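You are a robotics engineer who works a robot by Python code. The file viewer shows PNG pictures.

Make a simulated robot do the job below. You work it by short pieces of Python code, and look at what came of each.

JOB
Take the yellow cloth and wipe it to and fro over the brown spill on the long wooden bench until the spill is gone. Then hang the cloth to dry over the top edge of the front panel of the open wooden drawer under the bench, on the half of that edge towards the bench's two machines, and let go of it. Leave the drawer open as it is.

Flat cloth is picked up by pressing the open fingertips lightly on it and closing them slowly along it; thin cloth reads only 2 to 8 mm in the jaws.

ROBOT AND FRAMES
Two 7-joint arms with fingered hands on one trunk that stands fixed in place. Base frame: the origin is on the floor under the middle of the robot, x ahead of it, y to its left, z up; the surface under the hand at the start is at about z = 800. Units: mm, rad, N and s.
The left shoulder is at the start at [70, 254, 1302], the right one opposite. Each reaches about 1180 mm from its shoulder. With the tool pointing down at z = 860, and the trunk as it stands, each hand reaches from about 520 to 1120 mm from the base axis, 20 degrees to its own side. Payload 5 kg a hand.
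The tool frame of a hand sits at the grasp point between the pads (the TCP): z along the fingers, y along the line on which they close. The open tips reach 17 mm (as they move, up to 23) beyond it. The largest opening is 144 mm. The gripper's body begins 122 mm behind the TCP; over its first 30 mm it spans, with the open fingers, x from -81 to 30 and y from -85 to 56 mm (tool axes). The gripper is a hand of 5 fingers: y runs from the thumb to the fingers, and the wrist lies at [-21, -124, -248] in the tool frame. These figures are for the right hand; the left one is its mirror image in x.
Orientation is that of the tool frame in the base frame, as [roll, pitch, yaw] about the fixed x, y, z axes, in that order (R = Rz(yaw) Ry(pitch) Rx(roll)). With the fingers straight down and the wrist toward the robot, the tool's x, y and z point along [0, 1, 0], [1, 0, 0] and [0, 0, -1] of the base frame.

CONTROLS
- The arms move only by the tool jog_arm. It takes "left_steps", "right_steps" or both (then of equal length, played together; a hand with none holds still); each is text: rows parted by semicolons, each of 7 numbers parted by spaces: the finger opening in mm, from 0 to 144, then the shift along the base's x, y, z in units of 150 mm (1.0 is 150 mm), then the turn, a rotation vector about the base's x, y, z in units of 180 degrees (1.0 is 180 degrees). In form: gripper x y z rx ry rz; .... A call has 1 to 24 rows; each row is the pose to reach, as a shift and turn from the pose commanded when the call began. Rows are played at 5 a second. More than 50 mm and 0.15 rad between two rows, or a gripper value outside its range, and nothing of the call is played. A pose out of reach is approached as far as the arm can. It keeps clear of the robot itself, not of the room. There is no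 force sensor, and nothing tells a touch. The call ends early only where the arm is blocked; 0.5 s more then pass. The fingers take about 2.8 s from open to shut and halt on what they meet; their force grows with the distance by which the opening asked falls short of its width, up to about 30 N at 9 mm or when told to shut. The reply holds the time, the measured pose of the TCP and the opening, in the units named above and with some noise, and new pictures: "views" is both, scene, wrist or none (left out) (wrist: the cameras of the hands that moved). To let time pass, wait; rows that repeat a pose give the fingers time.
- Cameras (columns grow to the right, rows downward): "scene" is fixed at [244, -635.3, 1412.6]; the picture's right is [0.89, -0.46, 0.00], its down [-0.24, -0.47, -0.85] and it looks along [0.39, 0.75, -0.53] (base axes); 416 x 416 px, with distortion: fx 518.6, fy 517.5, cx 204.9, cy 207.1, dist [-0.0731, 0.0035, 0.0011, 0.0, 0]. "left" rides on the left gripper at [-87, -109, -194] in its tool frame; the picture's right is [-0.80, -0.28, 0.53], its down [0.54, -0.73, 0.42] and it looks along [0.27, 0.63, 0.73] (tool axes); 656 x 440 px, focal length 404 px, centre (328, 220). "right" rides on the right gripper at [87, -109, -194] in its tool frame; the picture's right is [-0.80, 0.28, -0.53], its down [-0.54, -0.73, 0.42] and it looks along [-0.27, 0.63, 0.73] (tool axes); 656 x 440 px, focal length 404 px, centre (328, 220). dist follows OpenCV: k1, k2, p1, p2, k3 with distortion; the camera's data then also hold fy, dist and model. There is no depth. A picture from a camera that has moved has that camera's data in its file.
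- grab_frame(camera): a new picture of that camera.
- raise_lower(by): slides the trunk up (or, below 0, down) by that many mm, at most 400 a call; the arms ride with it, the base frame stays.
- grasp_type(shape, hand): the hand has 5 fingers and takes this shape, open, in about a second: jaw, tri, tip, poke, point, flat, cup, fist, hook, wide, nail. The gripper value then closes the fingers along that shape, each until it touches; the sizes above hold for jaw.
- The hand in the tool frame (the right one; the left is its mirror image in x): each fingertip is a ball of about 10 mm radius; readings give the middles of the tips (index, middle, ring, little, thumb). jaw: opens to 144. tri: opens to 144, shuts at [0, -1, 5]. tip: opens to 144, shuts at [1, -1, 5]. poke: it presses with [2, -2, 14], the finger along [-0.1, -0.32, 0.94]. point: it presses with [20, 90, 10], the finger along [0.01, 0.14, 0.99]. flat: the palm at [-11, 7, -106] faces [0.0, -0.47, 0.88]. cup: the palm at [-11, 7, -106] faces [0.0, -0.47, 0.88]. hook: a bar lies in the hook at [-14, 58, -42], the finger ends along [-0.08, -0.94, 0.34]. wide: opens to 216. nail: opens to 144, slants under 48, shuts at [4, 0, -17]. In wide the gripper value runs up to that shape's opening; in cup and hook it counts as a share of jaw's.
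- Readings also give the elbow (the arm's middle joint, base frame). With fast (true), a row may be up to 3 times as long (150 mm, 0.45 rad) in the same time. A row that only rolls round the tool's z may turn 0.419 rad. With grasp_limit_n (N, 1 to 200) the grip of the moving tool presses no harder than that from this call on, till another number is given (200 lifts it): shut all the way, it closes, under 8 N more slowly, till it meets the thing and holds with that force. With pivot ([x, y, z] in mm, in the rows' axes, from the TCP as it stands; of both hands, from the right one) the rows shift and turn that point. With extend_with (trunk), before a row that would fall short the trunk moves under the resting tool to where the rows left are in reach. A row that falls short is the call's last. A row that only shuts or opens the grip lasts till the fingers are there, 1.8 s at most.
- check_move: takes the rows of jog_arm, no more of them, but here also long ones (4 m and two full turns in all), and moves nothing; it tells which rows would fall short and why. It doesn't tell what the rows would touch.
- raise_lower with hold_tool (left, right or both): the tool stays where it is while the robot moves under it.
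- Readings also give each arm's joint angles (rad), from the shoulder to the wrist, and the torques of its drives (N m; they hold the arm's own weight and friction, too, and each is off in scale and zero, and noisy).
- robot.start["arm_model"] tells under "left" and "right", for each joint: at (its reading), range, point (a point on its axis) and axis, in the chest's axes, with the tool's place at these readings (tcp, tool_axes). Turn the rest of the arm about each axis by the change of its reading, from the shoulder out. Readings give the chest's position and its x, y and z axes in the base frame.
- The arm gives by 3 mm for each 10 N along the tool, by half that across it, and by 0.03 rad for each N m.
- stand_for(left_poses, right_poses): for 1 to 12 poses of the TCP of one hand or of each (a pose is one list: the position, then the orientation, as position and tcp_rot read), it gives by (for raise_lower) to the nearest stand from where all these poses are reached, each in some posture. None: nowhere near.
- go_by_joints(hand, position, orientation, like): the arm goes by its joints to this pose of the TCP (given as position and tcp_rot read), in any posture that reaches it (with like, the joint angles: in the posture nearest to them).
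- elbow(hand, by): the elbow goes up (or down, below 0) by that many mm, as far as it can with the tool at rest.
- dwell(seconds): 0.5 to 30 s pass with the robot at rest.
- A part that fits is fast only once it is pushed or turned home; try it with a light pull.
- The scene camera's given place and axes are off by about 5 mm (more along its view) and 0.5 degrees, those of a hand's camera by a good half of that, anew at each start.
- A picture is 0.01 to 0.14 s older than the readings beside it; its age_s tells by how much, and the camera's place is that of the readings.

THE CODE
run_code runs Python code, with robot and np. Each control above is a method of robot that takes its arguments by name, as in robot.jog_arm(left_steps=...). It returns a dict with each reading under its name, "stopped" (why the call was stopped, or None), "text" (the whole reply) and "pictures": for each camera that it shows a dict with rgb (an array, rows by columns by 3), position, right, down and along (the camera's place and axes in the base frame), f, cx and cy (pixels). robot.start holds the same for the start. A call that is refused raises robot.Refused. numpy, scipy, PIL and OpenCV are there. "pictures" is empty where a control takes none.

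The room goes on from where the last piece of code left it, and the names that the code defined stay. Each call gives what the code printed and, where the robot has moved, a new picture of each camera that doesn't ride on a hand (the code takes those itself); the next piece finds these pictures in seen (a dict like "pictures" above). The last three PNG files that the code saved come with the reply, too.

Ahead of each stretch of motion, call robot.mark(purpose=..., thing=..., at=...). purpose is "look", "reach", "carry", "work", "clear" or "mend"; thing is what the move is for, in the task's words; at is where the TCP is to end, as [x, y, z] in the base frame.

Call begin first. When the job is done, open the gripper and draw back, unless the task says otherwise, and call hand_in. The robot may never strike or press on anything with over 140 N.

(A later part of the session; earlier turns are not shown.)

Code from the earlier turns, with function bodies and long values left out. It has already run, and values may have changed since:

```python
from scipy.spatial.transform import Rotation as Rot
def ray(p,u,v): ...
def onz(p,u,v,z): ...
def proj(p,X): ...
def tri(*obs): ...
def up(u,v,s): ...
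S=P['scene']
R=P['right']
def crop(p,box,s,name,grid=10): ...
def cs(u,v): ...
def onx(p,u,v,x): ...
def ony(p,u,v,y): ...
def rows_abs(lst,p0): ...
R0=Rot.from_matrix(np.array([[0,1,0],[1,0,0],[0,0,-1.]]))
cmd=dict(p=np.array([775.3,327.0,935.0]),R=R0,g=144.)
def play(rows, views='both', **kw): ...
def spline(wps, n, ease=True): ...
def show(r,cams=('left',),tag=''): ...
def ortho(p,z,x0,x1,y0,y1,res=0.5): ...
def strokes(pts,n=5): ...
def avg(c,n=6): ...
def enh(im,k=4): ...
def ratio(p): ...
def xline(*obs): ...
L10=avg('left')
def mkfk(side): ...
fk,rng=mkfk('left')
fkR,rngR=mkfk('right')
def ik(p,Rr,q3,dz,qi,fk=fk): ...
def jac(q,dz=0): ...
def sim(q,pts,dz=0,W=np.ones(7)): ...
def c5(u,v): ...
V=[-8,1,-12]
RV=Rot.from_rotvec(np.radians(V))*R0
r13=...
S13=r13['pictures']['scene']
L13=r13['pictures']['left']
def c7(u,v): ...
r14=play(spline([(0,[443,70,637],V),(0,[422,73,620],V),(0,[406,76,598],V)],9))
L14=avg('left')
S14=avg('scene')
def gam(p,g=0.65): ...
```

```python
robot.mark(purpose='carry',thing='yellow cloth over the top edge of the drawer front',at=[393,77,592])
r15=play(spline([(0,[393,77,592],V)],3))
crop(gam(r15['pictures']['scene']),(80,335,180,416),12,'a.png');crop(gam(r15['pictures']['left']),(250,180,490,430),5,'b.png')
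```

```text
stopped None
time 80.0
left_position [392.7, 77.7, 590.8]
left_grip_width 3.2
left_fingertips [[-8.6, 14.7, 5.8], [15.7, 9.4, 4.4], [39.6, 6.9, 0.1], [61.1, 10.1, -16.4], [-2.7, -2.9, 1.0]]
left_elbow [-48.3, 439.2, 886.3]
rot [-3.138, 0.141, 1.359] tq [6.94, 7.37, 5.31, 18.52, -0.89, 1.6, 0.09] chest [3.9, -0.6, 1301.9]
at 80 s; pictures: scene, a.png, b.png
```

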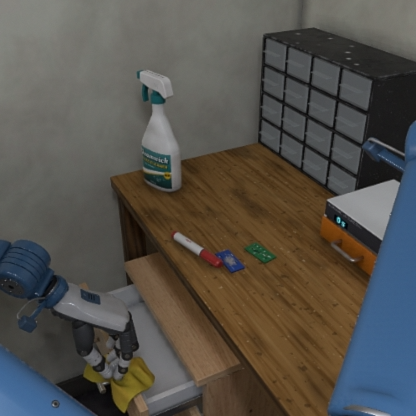

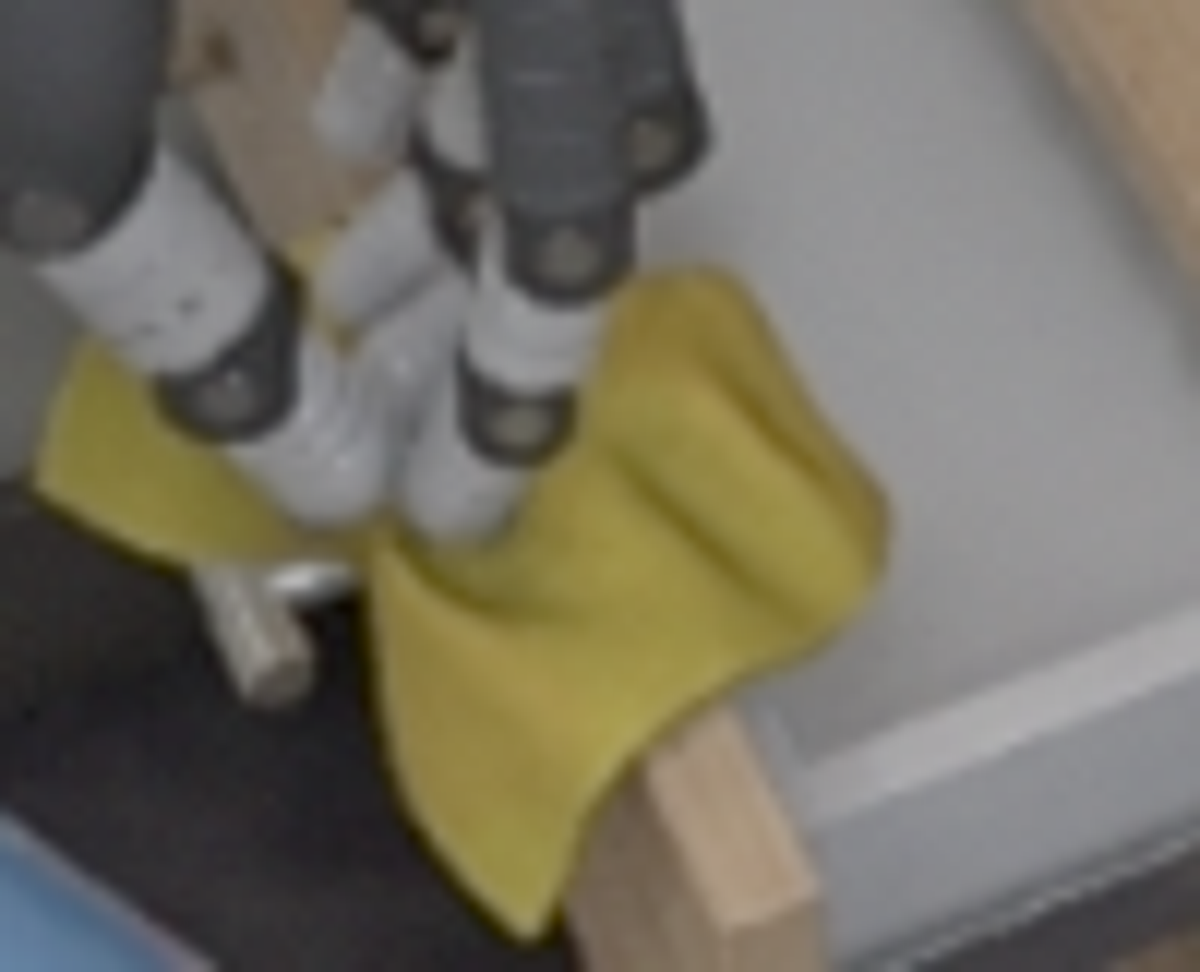

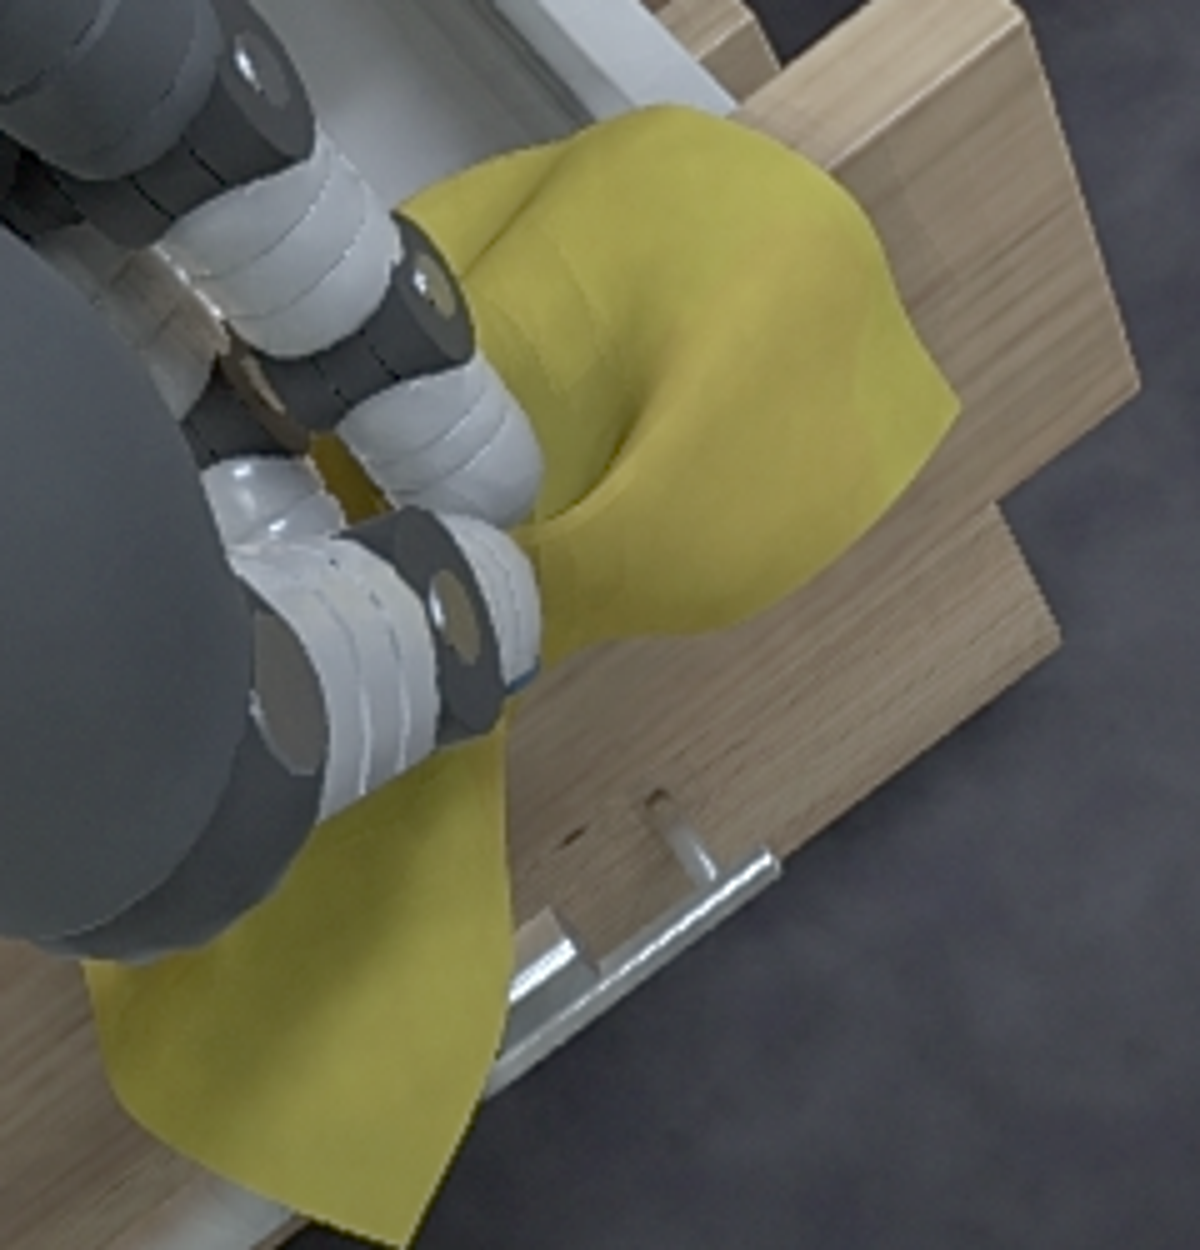

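```python
q15=np.array(r15['left_joint angles'])
print([o[1].round().tolist() for o in sim(q15,[([390,77,620],RV),([395,75,700],Rot.from_rotvec(np.radians([-3,0,-4]))*R0),([400,72,730],R0)])])
robot.mark(purpose='clear',thing='yellow cloth',at=[400,72,730])
rows=[(12,[393,77,593],RV),(22,[391,77,595],RV),(32,[389,77,598],RV),(42,[388,77,603],RV),(50,[388,77,612],RV),(58,[388,77,626],RV)]
c0=dict(cmd); cmd.update(g=58,p=np.array([388,77,626.]))
rest=spline([(85,[393,75,685],[-4,0.5,-6]),(110,[400,72,730],[0,0,0])],6)
cmd.update(c0)
r16=play(rows+rest)
show(r16,('left',));crop(gam(r16['pictures']['scene']),(80,335,180,416),12,'a.png')
```

```text
[[-44.0, 443.0, 889.0], [-53.0, 394.0, 872.0], [-45.0, 360.0, 861.0]]
stopped None
time 83.6
left_position [399.9, 71.8, 729.1]
left_grip_width 56.2
left_fingertips [[-9.5, 40.3, 6.2], [15.8, 40.3, 6.1], [38.7, 41.4, -0.7], [60.5, 43.5, -17.0], [0.6, -41.3, 3.4]]
left_elbow [-44.5, 366.5, 860.8]
rot [-3.139, 0.003, 1.57] tq [7.54, 3.55, 2.95, 18.57, -1.51, 1.58, 0.09] chest [5.2, -2.3, 1301.2]
at 84 s; pictures: scene, left.png, a.png
```

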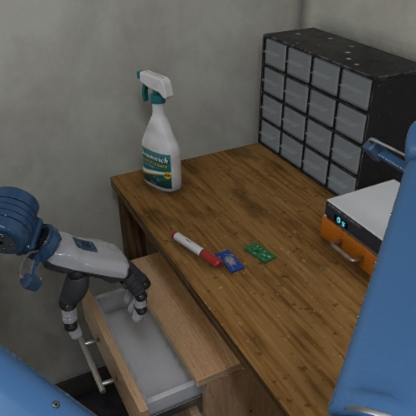

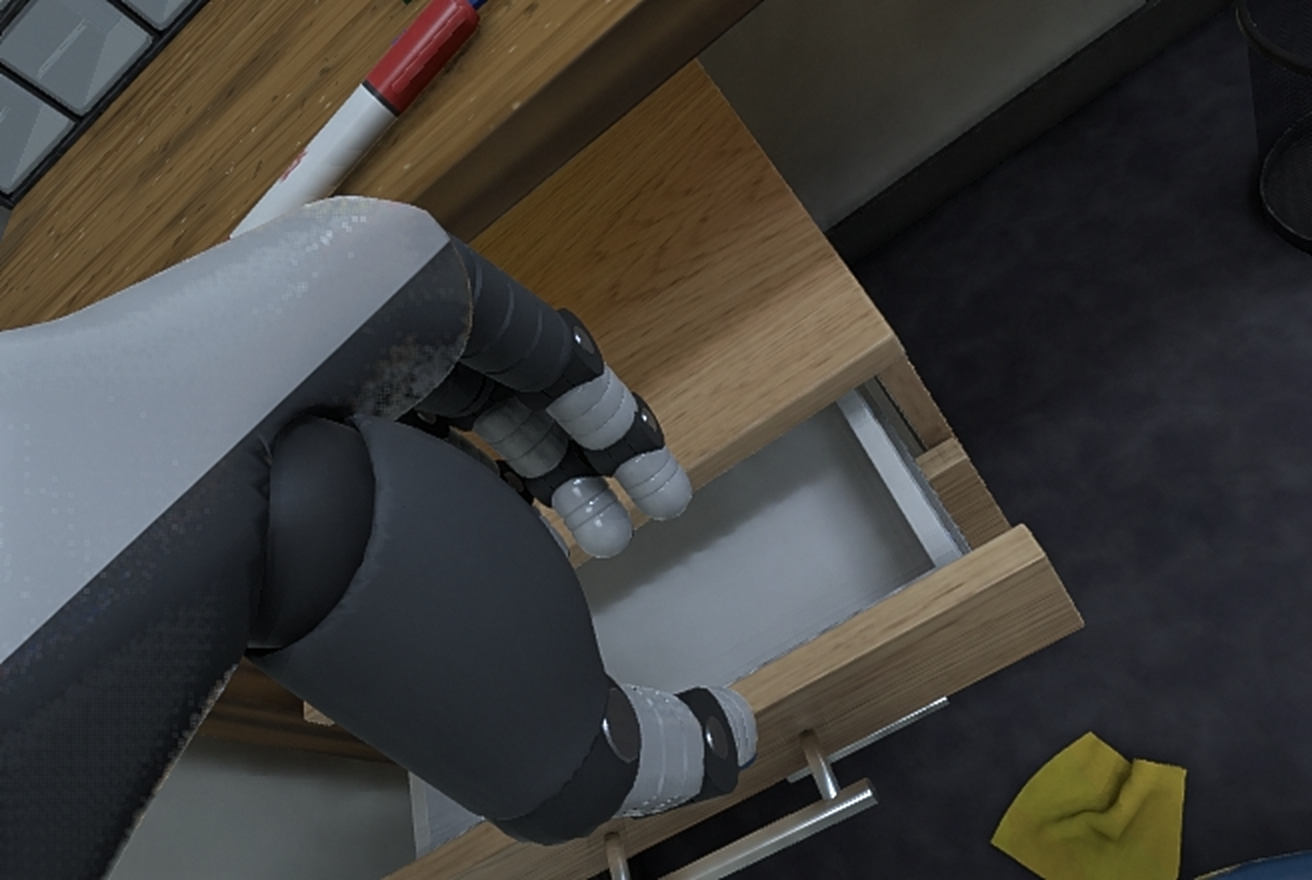

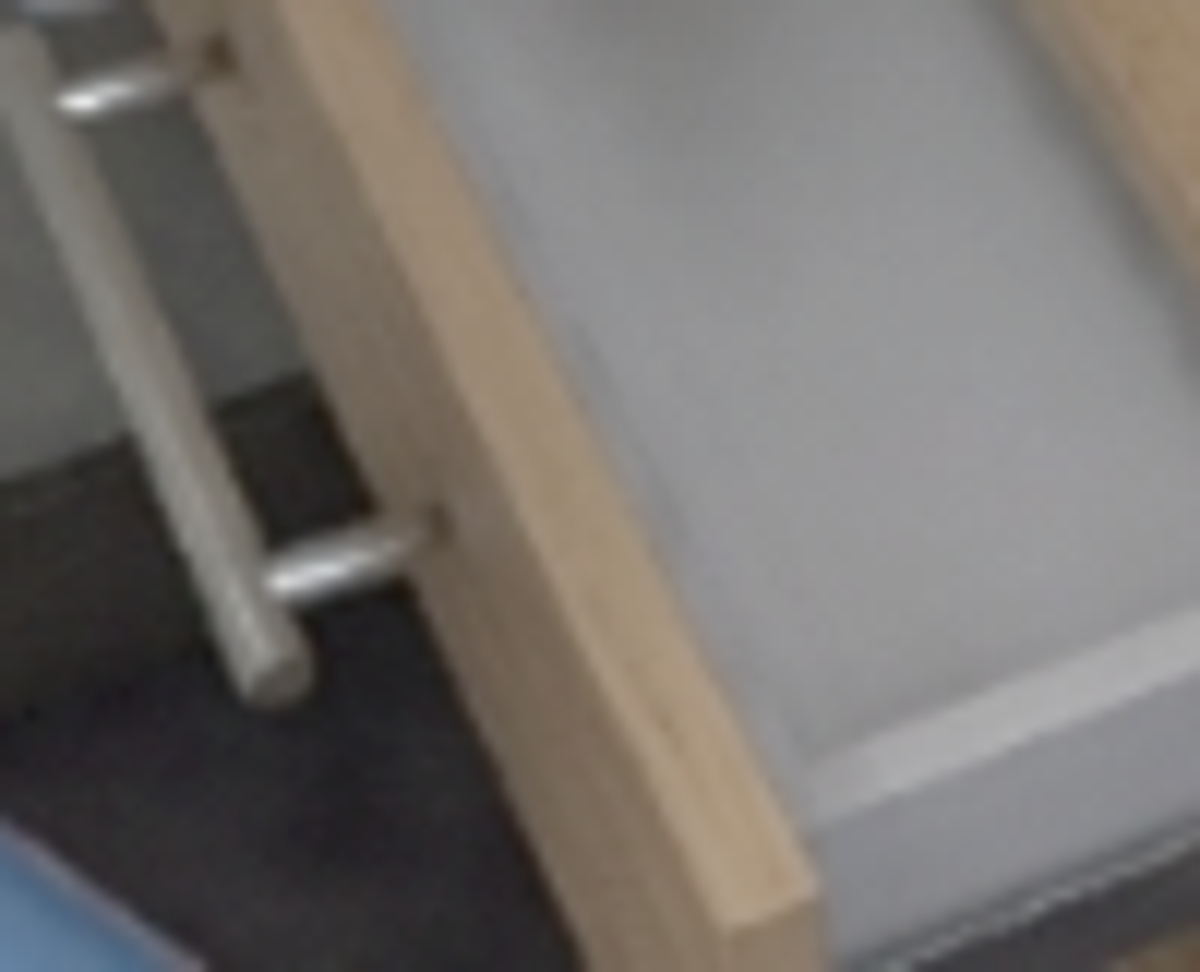

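```python
print(r16['text'])
r17=robot.grab_frame(camera='left');print(r17['text'])
L16=avg('left');L16['rgb']=L16['rgb'].round().astype(np.uint8)
crop(gam(L16,0.55),(440,320,656,440),6,'a.png')
show({'pictures':{'left':gam(L16,0.55)}})
for u,v in [(1091,732),(1186,768),(991,840),(1178,879),(1035,879),(1135,760),(1100,815)]: print((u,v),onz(L16,*up(u,v,2),4))
for z in (50,150,250,350): print('base',z,onz(L16,*up(1200,878,2),z),onz(L16,*up(1310,850,2),z),onz(L14,*up(1112,878,2),z),onz(L14,*up(1310,800,2),z))
print(tri((L16,*up(1310,850,2)),(L14,*up(1310,800,2))))
print('handle end',tri((L16,*up(872,795,2)),(L14,*up(757,778,2))))
print('handle2 end',tri((L16,*up(947,702,2)),(L14,*up(820,722,2))))
print('bin',onz(L13,*up(1185,240,2),0))
```

```text
time: 83.6
left_position: [399.9, 71.8, 729.1]
left_tcp_rot: [-3.139, 0.003, 1.57]
left_grip_width: 56.2
left_shape: jaw
left_fingertips: [[-9.5, 40.3, 6.2], [15.8, 40.3, 6.1], [38.7, 41.4, -0.7], [60.5, 43.5, -17.0], [0.6, -41.3, 3.4]]
left_joint angles: [-0.312, 0.284, -0.646, 2.349, -0.374, -1.419, 0.661]
left_joint torques: [7.54, 3.55, 2.95, 18.57, -1.51, 1.58, 0.09]
left_elbow: [-44.5, 366.5, 860.8]
right_position: [803.4, -315.8, 935.4]
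right_tcp_rot: [3.141, -0.001, 1.57]
right_grip_width: 143.7
right_shape: jaw
right_fingertips: [[9.3, 81.1, 5.4], [-16.4, 82.0, 5.7], [-38.6, 83.0, -0.4], [-61.0, 80.3, -26.8], [-0.5, -83.0, 2.6]]
right_joint angles: [0.7, 0.724, -0.583, 1.78, 0.63, -1.412, 0.579]
right_joint torques: [51.55, 8.79, 19.98, 4.95, -0.83, 2.16, -0.27]
right_elbow: [324.5, -548.1, 1042.3]
left joints allow a turn about the tool's z of: [5.585, -0.524]
trunk travel left (down, up): [-400.0, 540.0]
chest position: [5.2, -2.3, 1301.2]
chest axes: [[1.0, 0.0, -0.0037], [0.0, 1.0, 0.0014], [0.0037, -0.0014, 1.0]]
taken
(1091, 732) [453.71  11.01   4.  ]
(1186, 768) [394.59 -41.44   4.  ]
(991, 840) [406.7 146.5   4. ]
(1178, 879) [322.35  17.79   4.  ]
(1035, 879) [363.54 127.03   4.  ]
(1135, 760) [417.01  -8.39   4.  ]
(1100, 815) [388.71  45.37   4.  ]
base 50 [315.82   1.12  50.  ] [305.78 -80.1   50.  ] [319.68  -6.26  50.  ] [ 287.4  -148.22   50.  ]
base 150 [312.89  -0.58 150.  ] [304.   -72.49 150.  ] [315.25   0.17 150.  ] [ 287.25 -122.96  150.  ]
base 250 [309.95  -2.27 250.  ] [302.21 -64.89 250.  ] [310.82   6.6  250.  ] [287.11 -97.7  250.  ]
base 350 [307.02  -3.97 350.  ] [300.43 -57.28 350.  ] [306.39  13.03 350.  ] [286.96 -72.43 350.  ]
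(array([292.8 , -49.68, 442.4 ]), [6.0, 6.0])
handle end (array([373.45,  91.04, 537.92]), [0.4, 0.4])
handle2 end (array([482.6,  89.3, 213.1]), [0.8, 0.8])
bin [ 802.04 -565.91    0.  ]
at 84 s; pictures: a.png, left.png
```

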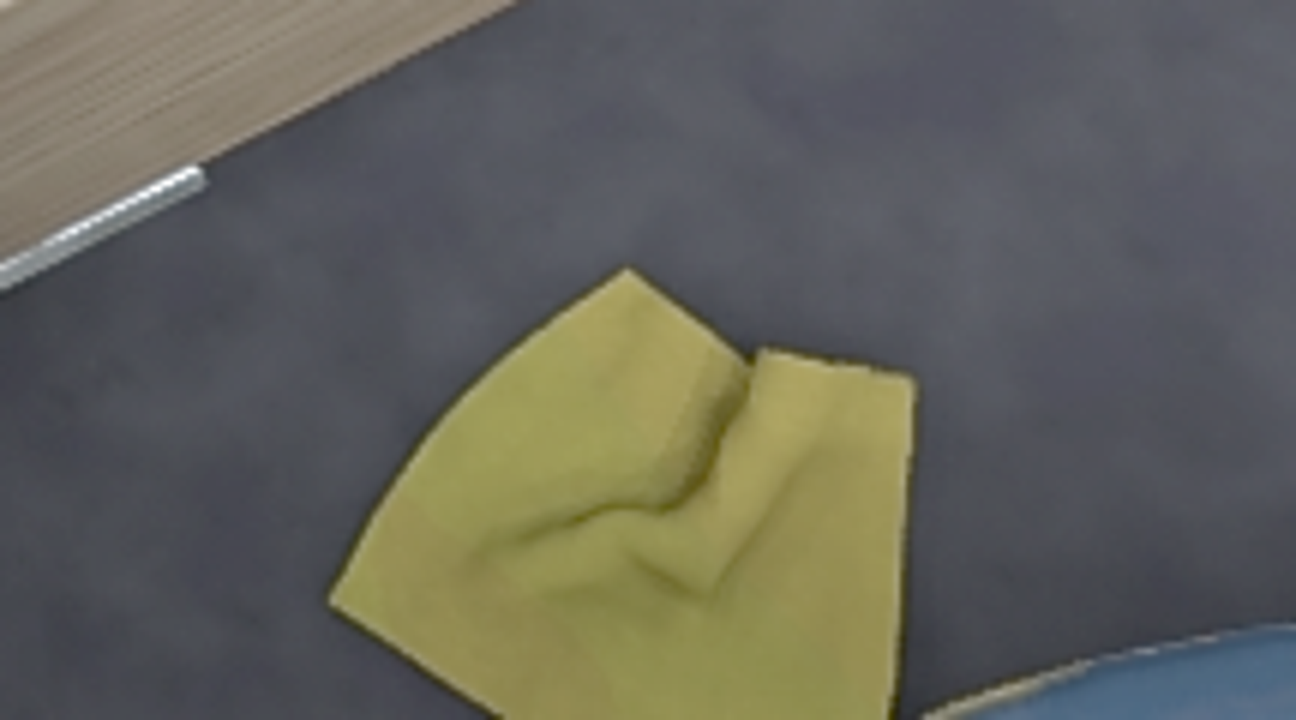

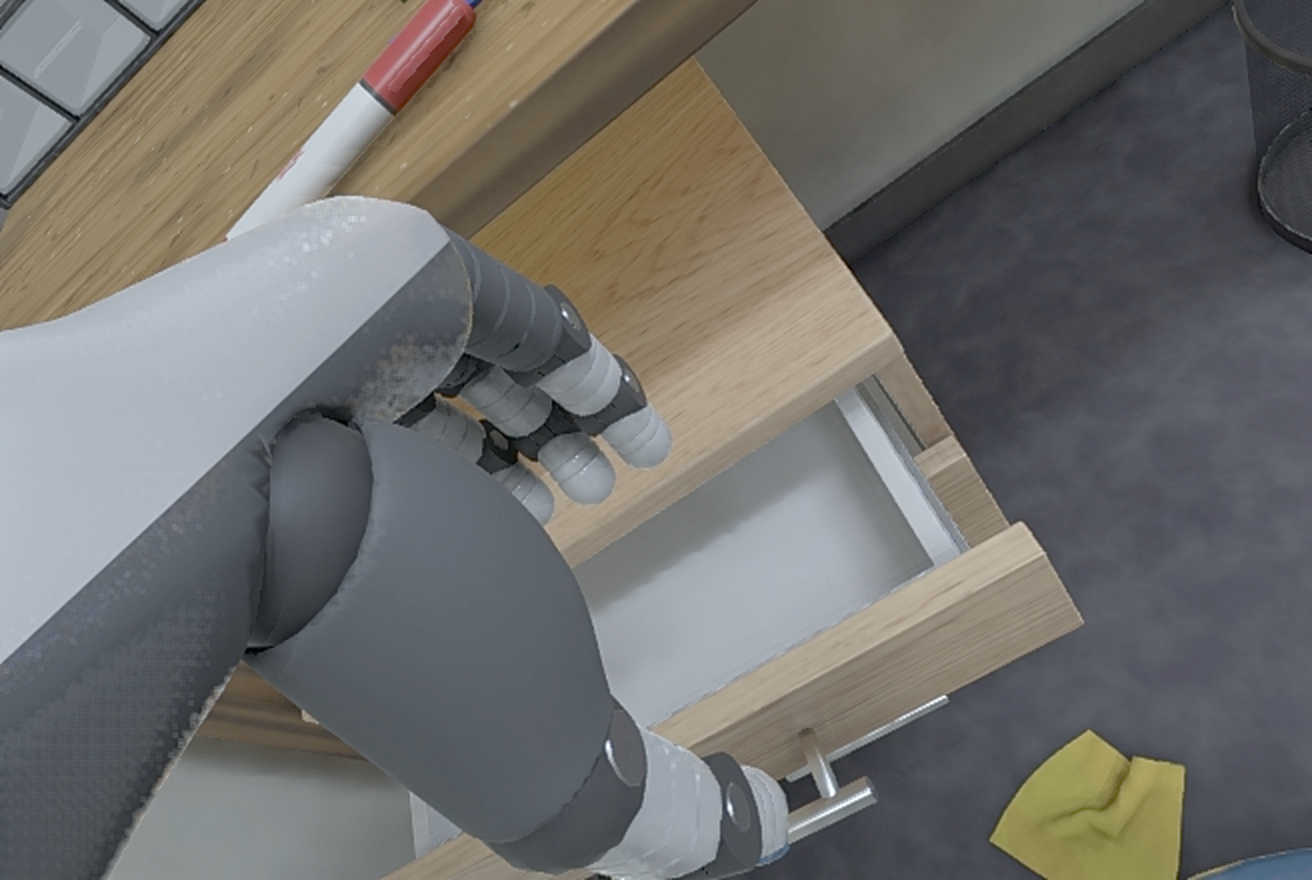

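```python
print({k:v for k,v in r17.items() if k not in('pictures','text')})
def eul(Rr): return list(Rr.as_euler('xyz'))
def ori(yaw,tilt=0,roll=0):
    # yaw about z; tilt about the hand's own sideways axis (+: wrist rises over the tips); roll about its closing line
    return Rot.from_euler('z',yaw,degrees=True)*Rot.from_euler('y',tilt,degrees=True)*Rot.from_euler('x',roll,degrees=True)*R0
for hand,yaws in (('right',(0,20,37,60,90,120)),('left',(0,-30,-60,-90))):
    for yaw in yaws:
        res=[]
        for p in ([375,35,18],[390,40,18]):
            r=robot.stand_for(**{hand+'_poses':[p+eul(ori(yaw))]}); res.append(r['text'].replace('\n',' '))
        print(hand,yaw,res)
for yaw in (0,10,20):
    print('hang right',yaw,robot.stand_for(right_poses=[[400,70,595]+eul(ori(yaw)),[462,70,650]+eul(ori(yaw))])['text'])
show({'pictures':{'left':gam(r15['pictures']['left'],0.55)}})
```

```text
{'stopped': None, 'taken': ''}
right 0 ['by: None', 'by: None']
right 20 ['by: None', 'by: None']
right 37 ['by: None', 'by: None']
right 60 ['by: None', 'by: None']
right 90 ['by: None', 'by: None']
right 120 ['by: -300.0', 'by: None']
left 0 ['by: None', 'by: None']
left -30 ['by: None', 'by: None']
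left -60 ['by: None', 'by: None']
left -90 ['by: None', 'by: -300.0']
hang right 0 by: 300.0
hang right 10 by: 300.0
hang right 20 by: 100.0
at 84 s; pictures: scene, left.png
```

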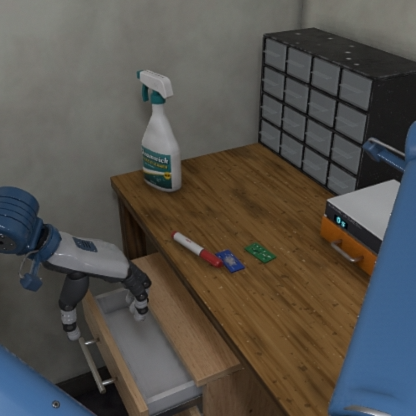

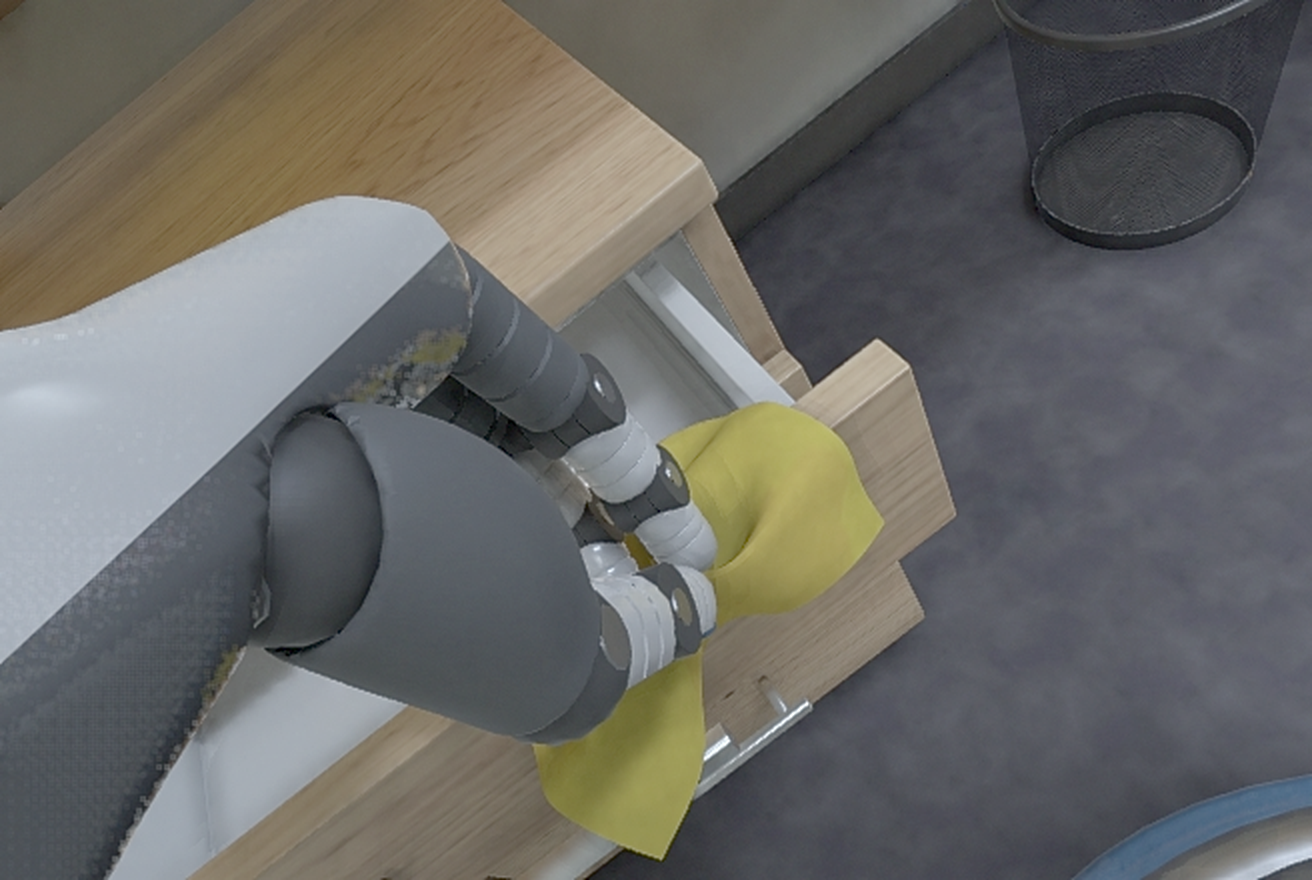

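```python
import time
t=time.time()
for hand,yaws in (('right',(100,110,120,130,145)),('left',(-60,-75,-90,-105))):
    for yaw in yaws:
        res=[]
        for p in ([372,68,18],[385,48,18],[397,28,18],[410,10,18]):
            for roll in (0,):
                r=robot.stand_for(**{hand+'_poses':[p+eul(ori(yaw,0,roll))]}); res.append(r['text'].replace('\n',' ')[4:])
        print(hand,yaw,res)
print(time.time()-t)
pR=np.array(r16['right_position'])
for tgt in ([250,-250,200],[200,-200,250],[380,-100,250]):
    r=robot.check_move(right_steps=rows_abs([(56,[480,-380,930],[0,0,45]),(56,[400,-380,600],[0,0,90]),(56,[tgt[0],tgt[1],550],[0,0,90]),(56,[tgt[0],tgt[1],450],[0,0,90]),(56,[tgt[0],tgt[1],400],[0,0,90]),(56,[tgt[0],tgt[1],350],[0,0,90]),(56,[tgt[0],tgt[1],300],[0,0,90]),(56,tgt,[0,0,90])],pR))
    print(tgt,r['text'])
```

```text
right 100 ['None', '-300.0', '-300.0', '-300.0']
right 110 ['-300.0', '-300.0', '-300.0', '-300.0']
right 120 ['None', 'None', 'None', 'None']
right 130 ['None', 'None', 'None', 'None']
right 145 ['None', 'None', 'None', 'None']
left -60 ['None', 'None', 'None', 'None']
left -75 ['None', 'None', 'None', 'None']
left -90 ['-300.0', '-300.0', '-300.0', '-300.0']
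left -105 ['-300.0', '-300.0', '-300.0', '-300.0']
2.4209065437316895
[250, -250, 200] right hand would fall short: row 7, 8 (row 7: the arm would meet the robot's body; short by 17.0 mm and 0.0 rad; no clear posture reaches the last pose from here; with extend_with the robot looks for a place from which the rows are in reach)
right fingertips at the last pose, as now bent (base frame): [[240.0, -168.0, 196.0], [265.0, -167.0, 195.0], [288.0, -166.0, 201.0], [310.0, -169.0, 227.0], [249.0, -332.0, 198.0]]
[200, -200, 250] right hand would fall short: row 4, 5, 6, 7, 8 (row 4: the arm would meet the robot's body; short by 26.0 mm and 0.0 rad; no clear posture reaches the last pose from here; with extend_with the robot looks for a place from which the rows are in reach)
right fingertips at the last pose, as now bent (base frame): [[190.0, -118.0, 246.0], [215.0, -117.0, 245.0], [238.0, -116.0, 251.0], [260.0, -119.0, 277.0], [199.0, -282.0, 248.0]]
[380, -100, 250] every row is in reach
right fingertips at the last pose, as now bent (base frame): [[370.0, -18.0, 246.0], [395.0, -17.0, 245.0], [418.0, -16.0, 251.0], [440.0, -19.0, 277.0], [379.0, -182.0, 248.0]]
at 84 s; pictures: scene
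```

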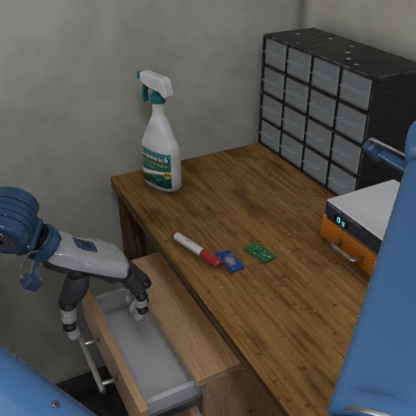

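```python
BOX={'drawer':([417,-29,476],[545,386,572]),'handle':([365,88,510],[417,275,548]),'ped':([524,-30,0],[1000,386,594]),'h2':([474,86,195],[525,275,430]),'bench':([554,-1200,715],[1150,470,802]),'wall':([-2000,540,0],[2000,900,2500]),'bottle':([610,340,800],[690,420,1080]),'m1':([825,-160,800],[1045,35,890]),'m2':([865,-450,800],[1100,-230,890]),'cab':([980,78,800],[1140,475,1110]),'floor':([-2000,-2000,-100],[2000,2000,0])}
def spheres(f,q,dz,side):
    a,b,J=f(q,dz);sx=1 if side=='right' else -1
    out=[]
    for t in np.linspace(0,1,9): out.append(('upper',J[1]+(J[3]-J[1])*t,68))
    for t in np.linspace(0,1,9): out.append(('fore',J[3]+(J[5]-J[3])*t,62))
    out.append(('wrist',J[6],50))
    for n,p,r in [('cam',[87,-109,-194],28),('palm',[-25,-40,-150],55),('palm',[-50,25,-110],35),('palm',[0,25,-110],35),('thumb',[5,-55,-70],28),('fing',[9,55,-45],16),('fing',[-62,55,-55],16),('tip',[9,38,6],10),('tip',[-39,40,0],10),('tip',[-61,42,-17],10),('tip',[0,-40,4],10)]:
        out.append((n,a+b@(np.array(p)*[sx,1,1]),r))
    return out
def clear(f,q,dz,side,skip=('floor',)):
    res={}
    for n,c,r in spheres(f,q,dz,side):
        for k,(lo,hi) in BOX.items():
            if k in skip: continue
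            d=np.linalg.norm(np.maximum(np.maximum(np.array(lo)-c,c-np.array(hi)),0))-r
            if d<res.get(k,(1e9,))[0]: res[k]=(round(d),n)
        d=np.hypot(max(np.hypot(c[0],c[1])-313,0),max(c[2]-280,0))-r
        if d<res.get('base',(1e9,))[0]: res['base']=(round(d),n)
    return {k:v for k,v in sorted(res.items(),key=lambda kv:kv[1][0]) if v[0]<110}
qR=np.array(r16['right_joint angles']);qL=np.array(r16['left_joint angles'])
def allik(p,Rr,dz,f,rg,q3s):
    for q3 in q3s:
        found=[]
        for qi in ([0.3,0.4,q3,1.2,0,-0.5,0],[0.3,0.4,q3,1.2,1.5,-0.5,-1.5],[0.3,0.4,q3,1.2,-1.5,-0.5,1.5],[0.3,0.4,q3,1.2,1.5,0.5,-1.5],[0.3,0.4,q3,1.2,-1.5,0.5,1.5]):
            q,e=ik(np.array(p),Rr,q3,dz,np.array(qi,float),f)
            q=(q+np.pi)%(2*np.pi)-np.pi
            if e<1 and np.all((q>rg[:,0])&(q<rg[:,1])) and not any(np.abs(q-x).max()<.05 for x in found): found.append(q); yield q
for dz in (-280,-340):
    print('RIGHT',dz)
    for q in allik([392,36,18],ori(108),dz,fkR,rngR,(-1.8,-1.4,-1.0,-0.6,-0.2)): print(q,fkR(q,dz)[2][3].round(),clear(fkR,q,dz,'right'))
print('LEFT')
for q in allik([385,55,18],ori(-92),-300,fk,rng,(-1.8,-1.4,-1.0,-0.6,-0.2)): print(q,fk(q,-300)[2][3].round(),clear(fk,q,-300,'left'))
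```

```text
RIGHT -280
[ 0.55  0.13 -1.8   0.73  2.08 -0.49 -1.86] [ 306. -282.  619.] {'base': (15, 'cam'), 'ped': (24, 'fore'), 'h2': (41, 'palm'), 'drawer': (86, 'fore')}
[ 0.55  0.13 -1.8   0.73 -1.06  0.49  1.29] [ 306. -282.  619.] {'base': (15, 'cam'), 'ped': (24, 'fore'), 'h2': (41, 'palm'), 'drawer': (86, 'fore')}
[ 0.41  0.14 -1.4   0.73  1.64 -0.63 -1.78] [ 260. -284.  595.] {'base': (15, 'cam'), 'ped': (24, 'fore'), 'h2': (41, 'palm'), 'drawer': (94, 'fore')}
[ 0.41  0.14 -1.4   0.73 -1.51  0.63  1.37] [ 260. -284.  595.] {'base': (15, 'cam'), 'ped': (24, 'fore'), 'h2': (41, 'palm'), 'drawer': (94, 'fore')}
[ 0.28  0.09 -1.    0.73  1.27 -0.78 -1.8 ] [ 216. -265.  577.] {'base': (15, 'cam'), 'ped': (24, 'fore'), 'h2': (41, 'palm'), 'drawer': (98, 'fore')}
[ 0.28  0.09 -1.    0.73 -1.87  0.78  1.34] [ 216. -265.  577.] {'base': (15, 'cam'), 'ped': (24, 'fore'), 'h2': (41, 'palm'), 'drawer': (98, 'fore')}
[ 0.17 -0.01 -0.6   0.73  0.94 -0.92 -1.89] [ 179. -228.  567.] {'base': (15, 'cam'), 'ped': (24, 'fore'), 'h2': (41, 'palm'), 'drawer': (95, 'fore')}
[ 0.17 -0.01 -0.6   0.73 -2.2   0.92  1.25] [ 179. -228.  567.] {'base': (15, 'cam'), 'ped': (24, 'fore'), 'h2': (41, 'palm'), 'drawer': (95, 'fore')}
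[ 0.12 -0.15 -0.2   0.73  0.62 -1.04 -2.03] [ 157. -178.  568.] {'base': (15, 'cam'), 'ped': (24, 'fore'), 'h2': (41, 'palm'), 'drawer': (87, 'fore')}
[ 0.12 -0.15 -0.2   0.73 -2.52  1.03  1.11] [ 157. -178.  568.] {'base': (15, 'cam'), 'ped': (24, 'fore'), 'h2': (41, 'palm'), 'drawer': (87, 'fore')}
RIGHT -340
[ 0.61  0.27 -1.8   1.05  1.76 -0.46 -1.47] [ 328. -346.  582.] {'base': (15, 'cam'), 'ped': (24, 'fore'), 'h2': (41, 'palm')}
[ 0.61  0.27 -1.8   1.05 -1.38  0.46  1.67] [ 328. -346.  582.] {'base': (15, 'cam'), 'ped': (24, 'fore'), 'h2': (41, 'palm')}
[ 0.42  0.28 -1.4   1.05  1.41 -0.67 -1.47] [ 261. -348.  545.] {'base': (15, 'cam'), 'ped': (24, 'fore'), 'h2': (41, 'palm')}
[ 0.42  0.28 -1.4   1.05 -1.73  0.67  1.67] [ 261. -348.  545.] {'base': (15, 'cam'), 'ped': (24, 'fore'), 'h2': (41, 'palm')}
[ 0.23  0.21 -1.    1.05  1.13 -0.87 -1.56] [ 194. -320.  516.] {'base': (15, 'cam'), 'ped': (24, 'fore'), 'h2': (41, 'palm')}
[ 0.23  0.21 -1.    1.05 -2.01  0.87  1.58] [ 194. -320.  516.] {'base': (15, 'cam'), 'ped': (24, 'fore'), 'h2': (41, 'palm')}
[ 0.08  0.06 -0.6   1.05  0.85 -1.05 -1.71] [ 136. -262.  499.] {'base': (15, 'cam'), 'ped': (24, 'fore'), 'h2': (41, 'palm')}
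[ 0.08  0.06 -0.6   1.05 -2.29  1.05  1.43] [ 136. -262.  499.] {'base': (15, 'cam'), 'ped': (24, 'fore'), 'h2': (41, 'palm')}
[-0.01 -0.14 -0.2   1.05  0.54 -1.21 -1.91] [ 102. -181.  501.] {'base': (15, 'cam'), 'ped': (24, 'fore'), 'h2': (41, 'palm')}
[-0.01 -0.14 -0.2   1.05 -2.6   1.21  1.23] [ 102. -181.  501.] {'base': (15, 'cam'), 'ped': (24, 'fore'), 'h2': (41, 'palm')}
LEFT
[ 0.54  0.4  -1.8   1.04  2.02 -0.26 -1.6 ] [293. 403. 618.] {'handle': (-5, 'fore'), 'h2': (1, 'fore'), 'base': (4, 'cam'), 'drawer': (12, 'fore'), 'ped': (51, 'fore'), 'wall': (69, 'upper')}
[ 0.54  0.4  -1.8   1.04 -1.13  0.26  1.54] [293. 403. 618.] {'handle': (-5, 'fore'), 'h2': (1, 'fore'), 'base': (4, 'cam'), 'drawer': (12, 'fore'), 'ped': (51, 'fore'), 'wall': (69, 'upper')}
[ 0.35  0.4  -1.4   1.04  1.58 -0.45 -1.48] [228. 404. 588.] {'h2': (1, 'fore'), 'base': (4, 'cam'), 'handle': (30, 'fore'), 'drawer': (47, 'fore'), 'ped': (51, 'fore'), 'wall': (68, 'upper')}
[ 0.35  0.4  -1.4   1.04 -1.56  0.45  1.66] [228. 404. 588.] {'h2': (1, 'fore'), 'base': (4, 'cam'), 'handle': (30, 'fore'), 'drawer': (47, 'fore'), 'ped': (51, 'fore'), 'wall': (68, 'upper')}
[ 0.17  0.33 -1.    1.04  1.3  -0.64 -1.53] [165. 380. 561.] {'h2': (1, 'fore'), 'base': (4, 'cam'), 'ped': (51, 'fore'), 'handle': (62, 'fore'), 'drawer': (78, 'fore'), 'wall': (92, 'upper')}
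[ 0.17  0.33 -1.    1.04 -1.84  0.64  1.61] [165. 380. 561.] {'h2': (1, 'fore'), 'base': (4, 'cam'), 'ped': (51, 'fore'), 'handle': (61, 'fore'), 'drawer': (78, 'fore'), 'wall': (92, 'upper')}
[ 0.02  0.2  -0.6   1.04  1.04 -0.84 -1.65] [110. 326. 541.] {'h2': (1, 'fore'), 'base': (4, 'cam'), 'ped': (51, 'fore'), 'handle': (87, 'fore'), 'drawer': (98, 'fore')}
[ 0.02  0.2  -0.6   1.04 -2.11  0.84  1.49] [110. 327. 541.] {'h2': (1, 'fore'), 'base': (4, 'cam'), 'ped': (51, 'fore'), 'handle': (87, 'fore'), 'drawer': (98, 'fore')}
[-0.06  0.   -0.2   1.04  0.76 -1.02 -1.83] [ 77. 248. 534.] {'h2': (1, 'fore'), 'base': (4, 'cam'), 'ped': (51, 'fore'), 'handle': (102, 'fore'), 'drawer': (107, 'fore')}
[-0.06  0.   -0.2   1.04 -2.38  1.02  1.31] [ 77. 248. 534.] {'h2': (1, 'fore'), 'base': (4, 'cam'), 'ped': (51, 'fore'), 'handle': (102, 'fore'), 'drawer': (107, 'fore')}
at 84 s; pictures: none, as the robot has not moved
```

```python
def simf(f,q,pts,dz=0):
    q=np.array(q,float);out=[]
    for p,Rr in pts:
        for k in range(300):
            a,b,Jp=f(q,dz);J=np.zeros((6,7))
            for i in range(7):
                d=np.zeros(7);d[i]=1e-5;a2,b2,_=f(q+d,dz);J[:,i]=np.r_[(a2-a),300*Rot.from_matrix(b2@b.T).as_rotvec()]/1e-5
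            e=np.r_[np.array(p)-a,300*Rot.from_matrix(Rr.as_matrix()@b.T).as_rotvec()];n=np.linalg.norm(e)
            if n<0.2:break
            q=q+np.linalg.pinv(J)@(e*min(1,15/n))
        out.append(q.copy())
    return out
def rep(f,side,q,pts,dz=0):
    qs=simf(f,q,pts,dz);rg=rng if side=='left' else rngR
    for (p,_),q in zip(pts,qs): print(np.round(p),q,f(q,dz)[2][3].round(),'' if np.all((q>rg[:,0]+.04)&(q<rg[:,1]-.04)) else 'LIM',clear(f,q,dz,side))
    return qs[-1]
print('left');
for tgt,Rr in (([280,290,690],ori(0)),([290,270,680],ori(10)),([285,290,720],ori(10,-20))):
    q=rep(fk,'left',qL,[([340,180,710],ori(0)),(tgt,Rr)])
    for dz in (-100,-200,-340): print('   ',dz,clear(fk,q,dz,'left'))
print('right')
q=rep(fkR,'right',qR,[([680,-300,915],ori(10)),([560,-280,890],ori(25)),([460,-260,840],ori(45)),([430,-240,720],ori(65)),([425,-220,600],ori(85)),([425,-200,500],ori(95))])
for dz in (-150,-320): print('   ',dz,clear(fkR,q,dz,'right'))
q=rep(fkR,'right',q,[([410,-90,140],ori(102)),([395,10,100],ori(105)),([392,36,60],ori(105)),([392,36,18],ori(105))],-320)
print('lower front',tri((L13,*up(893,507,2)),(L16,*up(967,452,2)),(L14,*up(817,388,2))))
print('lower front bottom',tri((L14,*up(933,630,2)),(L10,*up(1112,720,2))))
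```

```text
left
[340 180 710] [-0.54  0.54 -0.48  2.44 -0.28 -1.22  0.76] [-116.  480.  936.]  {'wall': (-8, 'upper')}
[280 290 690] [-0.86  0.77 -0.23  2.43 -0.24 -0.92  0.93] [-167.  575. 1056.]  {'wall': (-68, 'upper')}
    -100 {'wall': (-68, 'upper'), 'handle': (50, 'tip'), 'drawer': (87, 'fing')}
    -200 {'wall': (-68, 'upper'), 'handle': (15, 'fing'), 'drawer': (66, 'fing')}
    -340 {'wall': (-68, 'upper'), 'handle': (44, 'palm'), 'drawer': (78, 'palm'), 'base': (82, 'tip')}
[340 180 710] [-0.54  0.54 -0.48  2.44 -0.28 -1.22  0.76] [-116.  480.  936.]  {'wall': (-8, 'upper')}
[290 270 680] [-0.8   0.61 -0.29  2.42 -0.34 -1.05  0.97] [-185.  514. 1007.]  {'wall': (-42, 'upper')}
    -100 {'wall': (-42, 'upper'), 'handle': (34, 'tip'), 'drawer': (73, 'fing')}
    -200 {'wall': (-42, 'upper'), 'handle': (3, 'fing'), 'drawer': (55, 'fing')}
    -340 {'wall': (-42, 'upper'), 'handle': (43, 'palm'), 'base': (65, 'tip'), 'drawer': (71, 'palm')}
[340 180 710] [-0.54  0.54 -0.48  2.44 -0.28 -1.22  0.76] [-116.  480.  936.]  {'wall': (-8, 'upper')}
[285 290 720] [-1.05  0.47 -0.18  2.4  -0.92 -0.66  1.27] [-278.  461. 1065.]  {'wall': (11, 'upper')}
    -100 {'wall': (11, 'upper'), 'handle': (80, 'tip'), 'drawer': (98, 'tip')}
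    -200 {'wall': (11, 'upper'), 'handle': (33, 'tip'), 'drawer': (79, 'fing')}
    -340 {'wall': (11, 'upper'), 'handle': (61, 'palm'), 'drawer': (85, 'fing'), 'base': (95, 'tip')}
right
[ 680 -300  915] [ 0.48  0.89 -0.53  2.08  0.71 -1.34  0.57] [ 239. -607. 1045.]  {'bench': (97, 'tip')}
[ 560 -280  890] [ 0.25  1.09 -0.5   2.3   0.8  -1.15  0.48] [ 157. -661. 1087.]  {'bench': (72, 'tip')}
[ 460 -260  840] [ 0.06  1.25 -0.56  2.39  0.88 -0.86  0.2 ] [ 110. -692. 1140.]  {'bench': (44, 'tip')}
[ 430 -240  720] [ 0.1   1.14 -0.77  2.18  1.04 -0.72 -0.36] [ 116. -669. 1089.]  {'bench': (29, 'fing')}
[ 425 -220  600] [ 0.2   0.96 -0.95  1.87  1.3  -0.77 -0.98] [ 148. -621. 1021.]  {'bench': (42, 'palm')}
[ 425 -200  500] [ 0.24  0.79 -1.03  1.59  1.39 -0.8  -1.32] [ 172. -564.  967.]  {'bench': (35, 'fore'), 'drawer': (95, 'fing'), 'ped': (102, 'fing')}
    -150 {'bench': (90, 'fore'), 'ped': (102, 'fing'), 'drawer': (108, 'palm')}
    -320 {'ped': (102, 'fing'), 'base': (107, 'fing')}
[410 -90 140] [ 0.29  0.59 -1.12  1.48  1.26 -0.83 -1.3 ] [ 200. -487.  597.]  {'ped': (40, 'palm'), 'base': (62, 'palm'), 'h2': (94, 'fing')}
[395  10 100] [ 0.31  0.39 -1.18  1.32  1.18 -0.81 -1.29] [ 216. -402.  563.]  {'h2': (19, 'palm'), 'base': (20, 'cam'), 'ped': (40, 'palm'), 'drawer': (86, 'fore')}
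[392  36  60] [ 0.3   0.29 -1.19  1.16  1.2  -0.76 -1.38] [ 219. -358.  551.]  {'base': (7, 'cam'), 'h2': (14, 'palm'), 'ped': (31, 'fore'), 'drawer': (99, 'fore')}
[392  36  18] [ 0.3   0.22 -1.17  0.98  1.29 -0.73 -1.54] [ 220. -324.  544.]  {'base': (7, 'cam'), 'ped': (31, 'fore'), 'h2': (44, 'palm')}
lower front (array([538.93, -30.92, 457.23]), [0.5, 0.3, 0.4])
lower front bottom (array([534.61, -28.46,  67.98]), [0.2, 0.2])
at 84 s; pictures: none, as the robot has not moved
```

```python
BOX['ped']=([535,-31,0],[1000,386,594])
print('back wall seen to',onx(R,655,60,1145),onx(R,655,160,1145),'bench seen to',onz(R,655,439,800),onz(R,600,439,800),onz(R,560,380,800))
print('leg',onz(L13,*up(1140,35,2),0),'floor seen',onz(L13,655,0,0),onz(L13,655,220,0),onz(L14,655,220,0),onz(L14,655,380,0))
print('left')
for path in ([([450,70,830],ori(0,-8)),([520,80,950],ori(0,-20)),([620,110,1100],ori(0,-35)),([720,150,1220],ori(0,-50))],
             [([460,60,820],ori(0,-5)),([540,60,920],ori(0,-15)),([650,90,1070],ori(0,-30)),([750,130,1220],ori(0,-45))]):
    q=rep(fk,'left',qL,path)
    for dz in (-200,-320): print('   ',dz,clear(fk,q,dz,'left'))
print('right')
q=rep(fkR,'right',qR,[([680,-270,905],ori(5)),([560,-230,875],ori(12)),([460,-200,835],ori(25)),([430,-190,720],ori(45)),([425,-190,600],ori(70)),([425,-190,500],ori(90))])
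```

```text
back wall seen to [1145.  -501.1 1076.8] [1145.   -614.61 1018.3 ] bench seen to [ 983.33 -976.36  800.  ] [ 927.66 -826.92  800.  ] [ 974.35 -748.29  800.  ]
leg [1091.85 -809.01    0.  ] floor seen [ 958.52 -938.71    0.  ] [ 551.02 -438.95    0.  ] [ 485.51 -403.29   -0.  ] [ 305.79 -183.69    0.  ]
left
[450  70 830] [-0.19  0.23 -0.65  2.46 -0.41 -1.53  0.59] [  9. 341. 846.]  {'bench': (61, 'tip')}
[520  80 950] [-0.    0.18 -0.62  2.54 -0.42 -1.59  0.5 ] [ 96. 320. 839.] LIM {}
[ 620  110 1100] [ 0.28  0.16 -0.49  2.54 -0.31 -1.59  0.4 ] [230. 311. 866.] LIM {}
[ 720  150 1220] [ 0.48  0.21 -0.35  2.41 -0.2  -1.37  0.39] [311. 337. 909.]  {}
    -200 {'drawer': (106, 'upper'), 'bottle': (108, 'palm')}
    -320 {'handle': (24, 'upper'), 'drawer': (40, 'upper'), 'bench': (55, 'tip'), 'bottle': (105, 'palm')}
[460  60 820] [-0.15  0.2  -0.64  2.41 -0.37 -1.57  0.57] [ 28. 325. 841.]  {'bench': (48, 'tip')}
[540  60 920] [ 0.04  0.14 -0.62  2.44 -0.38 -1.62  0.5 ] [118. 299. 839.]  {'bench': (106, 'tip')}
[ 650   90 1070] [ 0.32  0.12 -0.49  2.42 -0.29 -1.6   0.41] [245. 294. 870.]  {}
[ 750  130 1220] [ 0.57  0.14 -0.36  2.31 -0.18 -1.45  0.36] [347. 309. 929.]  {}
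    -200 {'drawer': (104, 'upper'), 'bench': (107, 'fore')}
    -320 {'handle': (4, 'upper'), 'drawer': (11, 'upper'), 'bench': (57, 'tip'), 'm1': (92, 'tip')}
right
[ 680 -270  905] [ 0.5   0.82 -0.58  2.09  0.6  -1.42  0.69] [ 254. -583. 1025.]  {'bench': (87, 'tip')}
[ 560 -230  875] [ 0.3   0.91 -0.6   2.35  0.52 -1.38  0.76] [ 187. -612. 1023.]  {'bench': (57, 'tip')}
[ 460 -200  835] [ 0.12  1.01 -0.67  2.48  0.44 -1.21  0.68] [ 129. -639. 1041.] LIM {'bench': (43, 'tip')}
[ 430 -190  720] [ 0.09  1.04 -0.84  2.27  0.5  -0.83  0.32] [ 115. -644. 1047.]  {'bench': (25, 'fing')}
[ 425 -190  600] [ 0.31  0.99 -1.17  1.94  0.96 -0.56 -0.41] [ 170. -627. 1037.]  {'bench': (39, 'palm')}
[ 425 -190  500] [ 0.44  0.85 -1.34  1.62  1.45 -0.58 -1.16] [ 219. -582. 1003.]  {'bench': (46, 'fore'), 'drawer': (90, 'fing'), 'ped': (99, 'fing')}
at 84 s; pictures: none, as the robot has not moved
```

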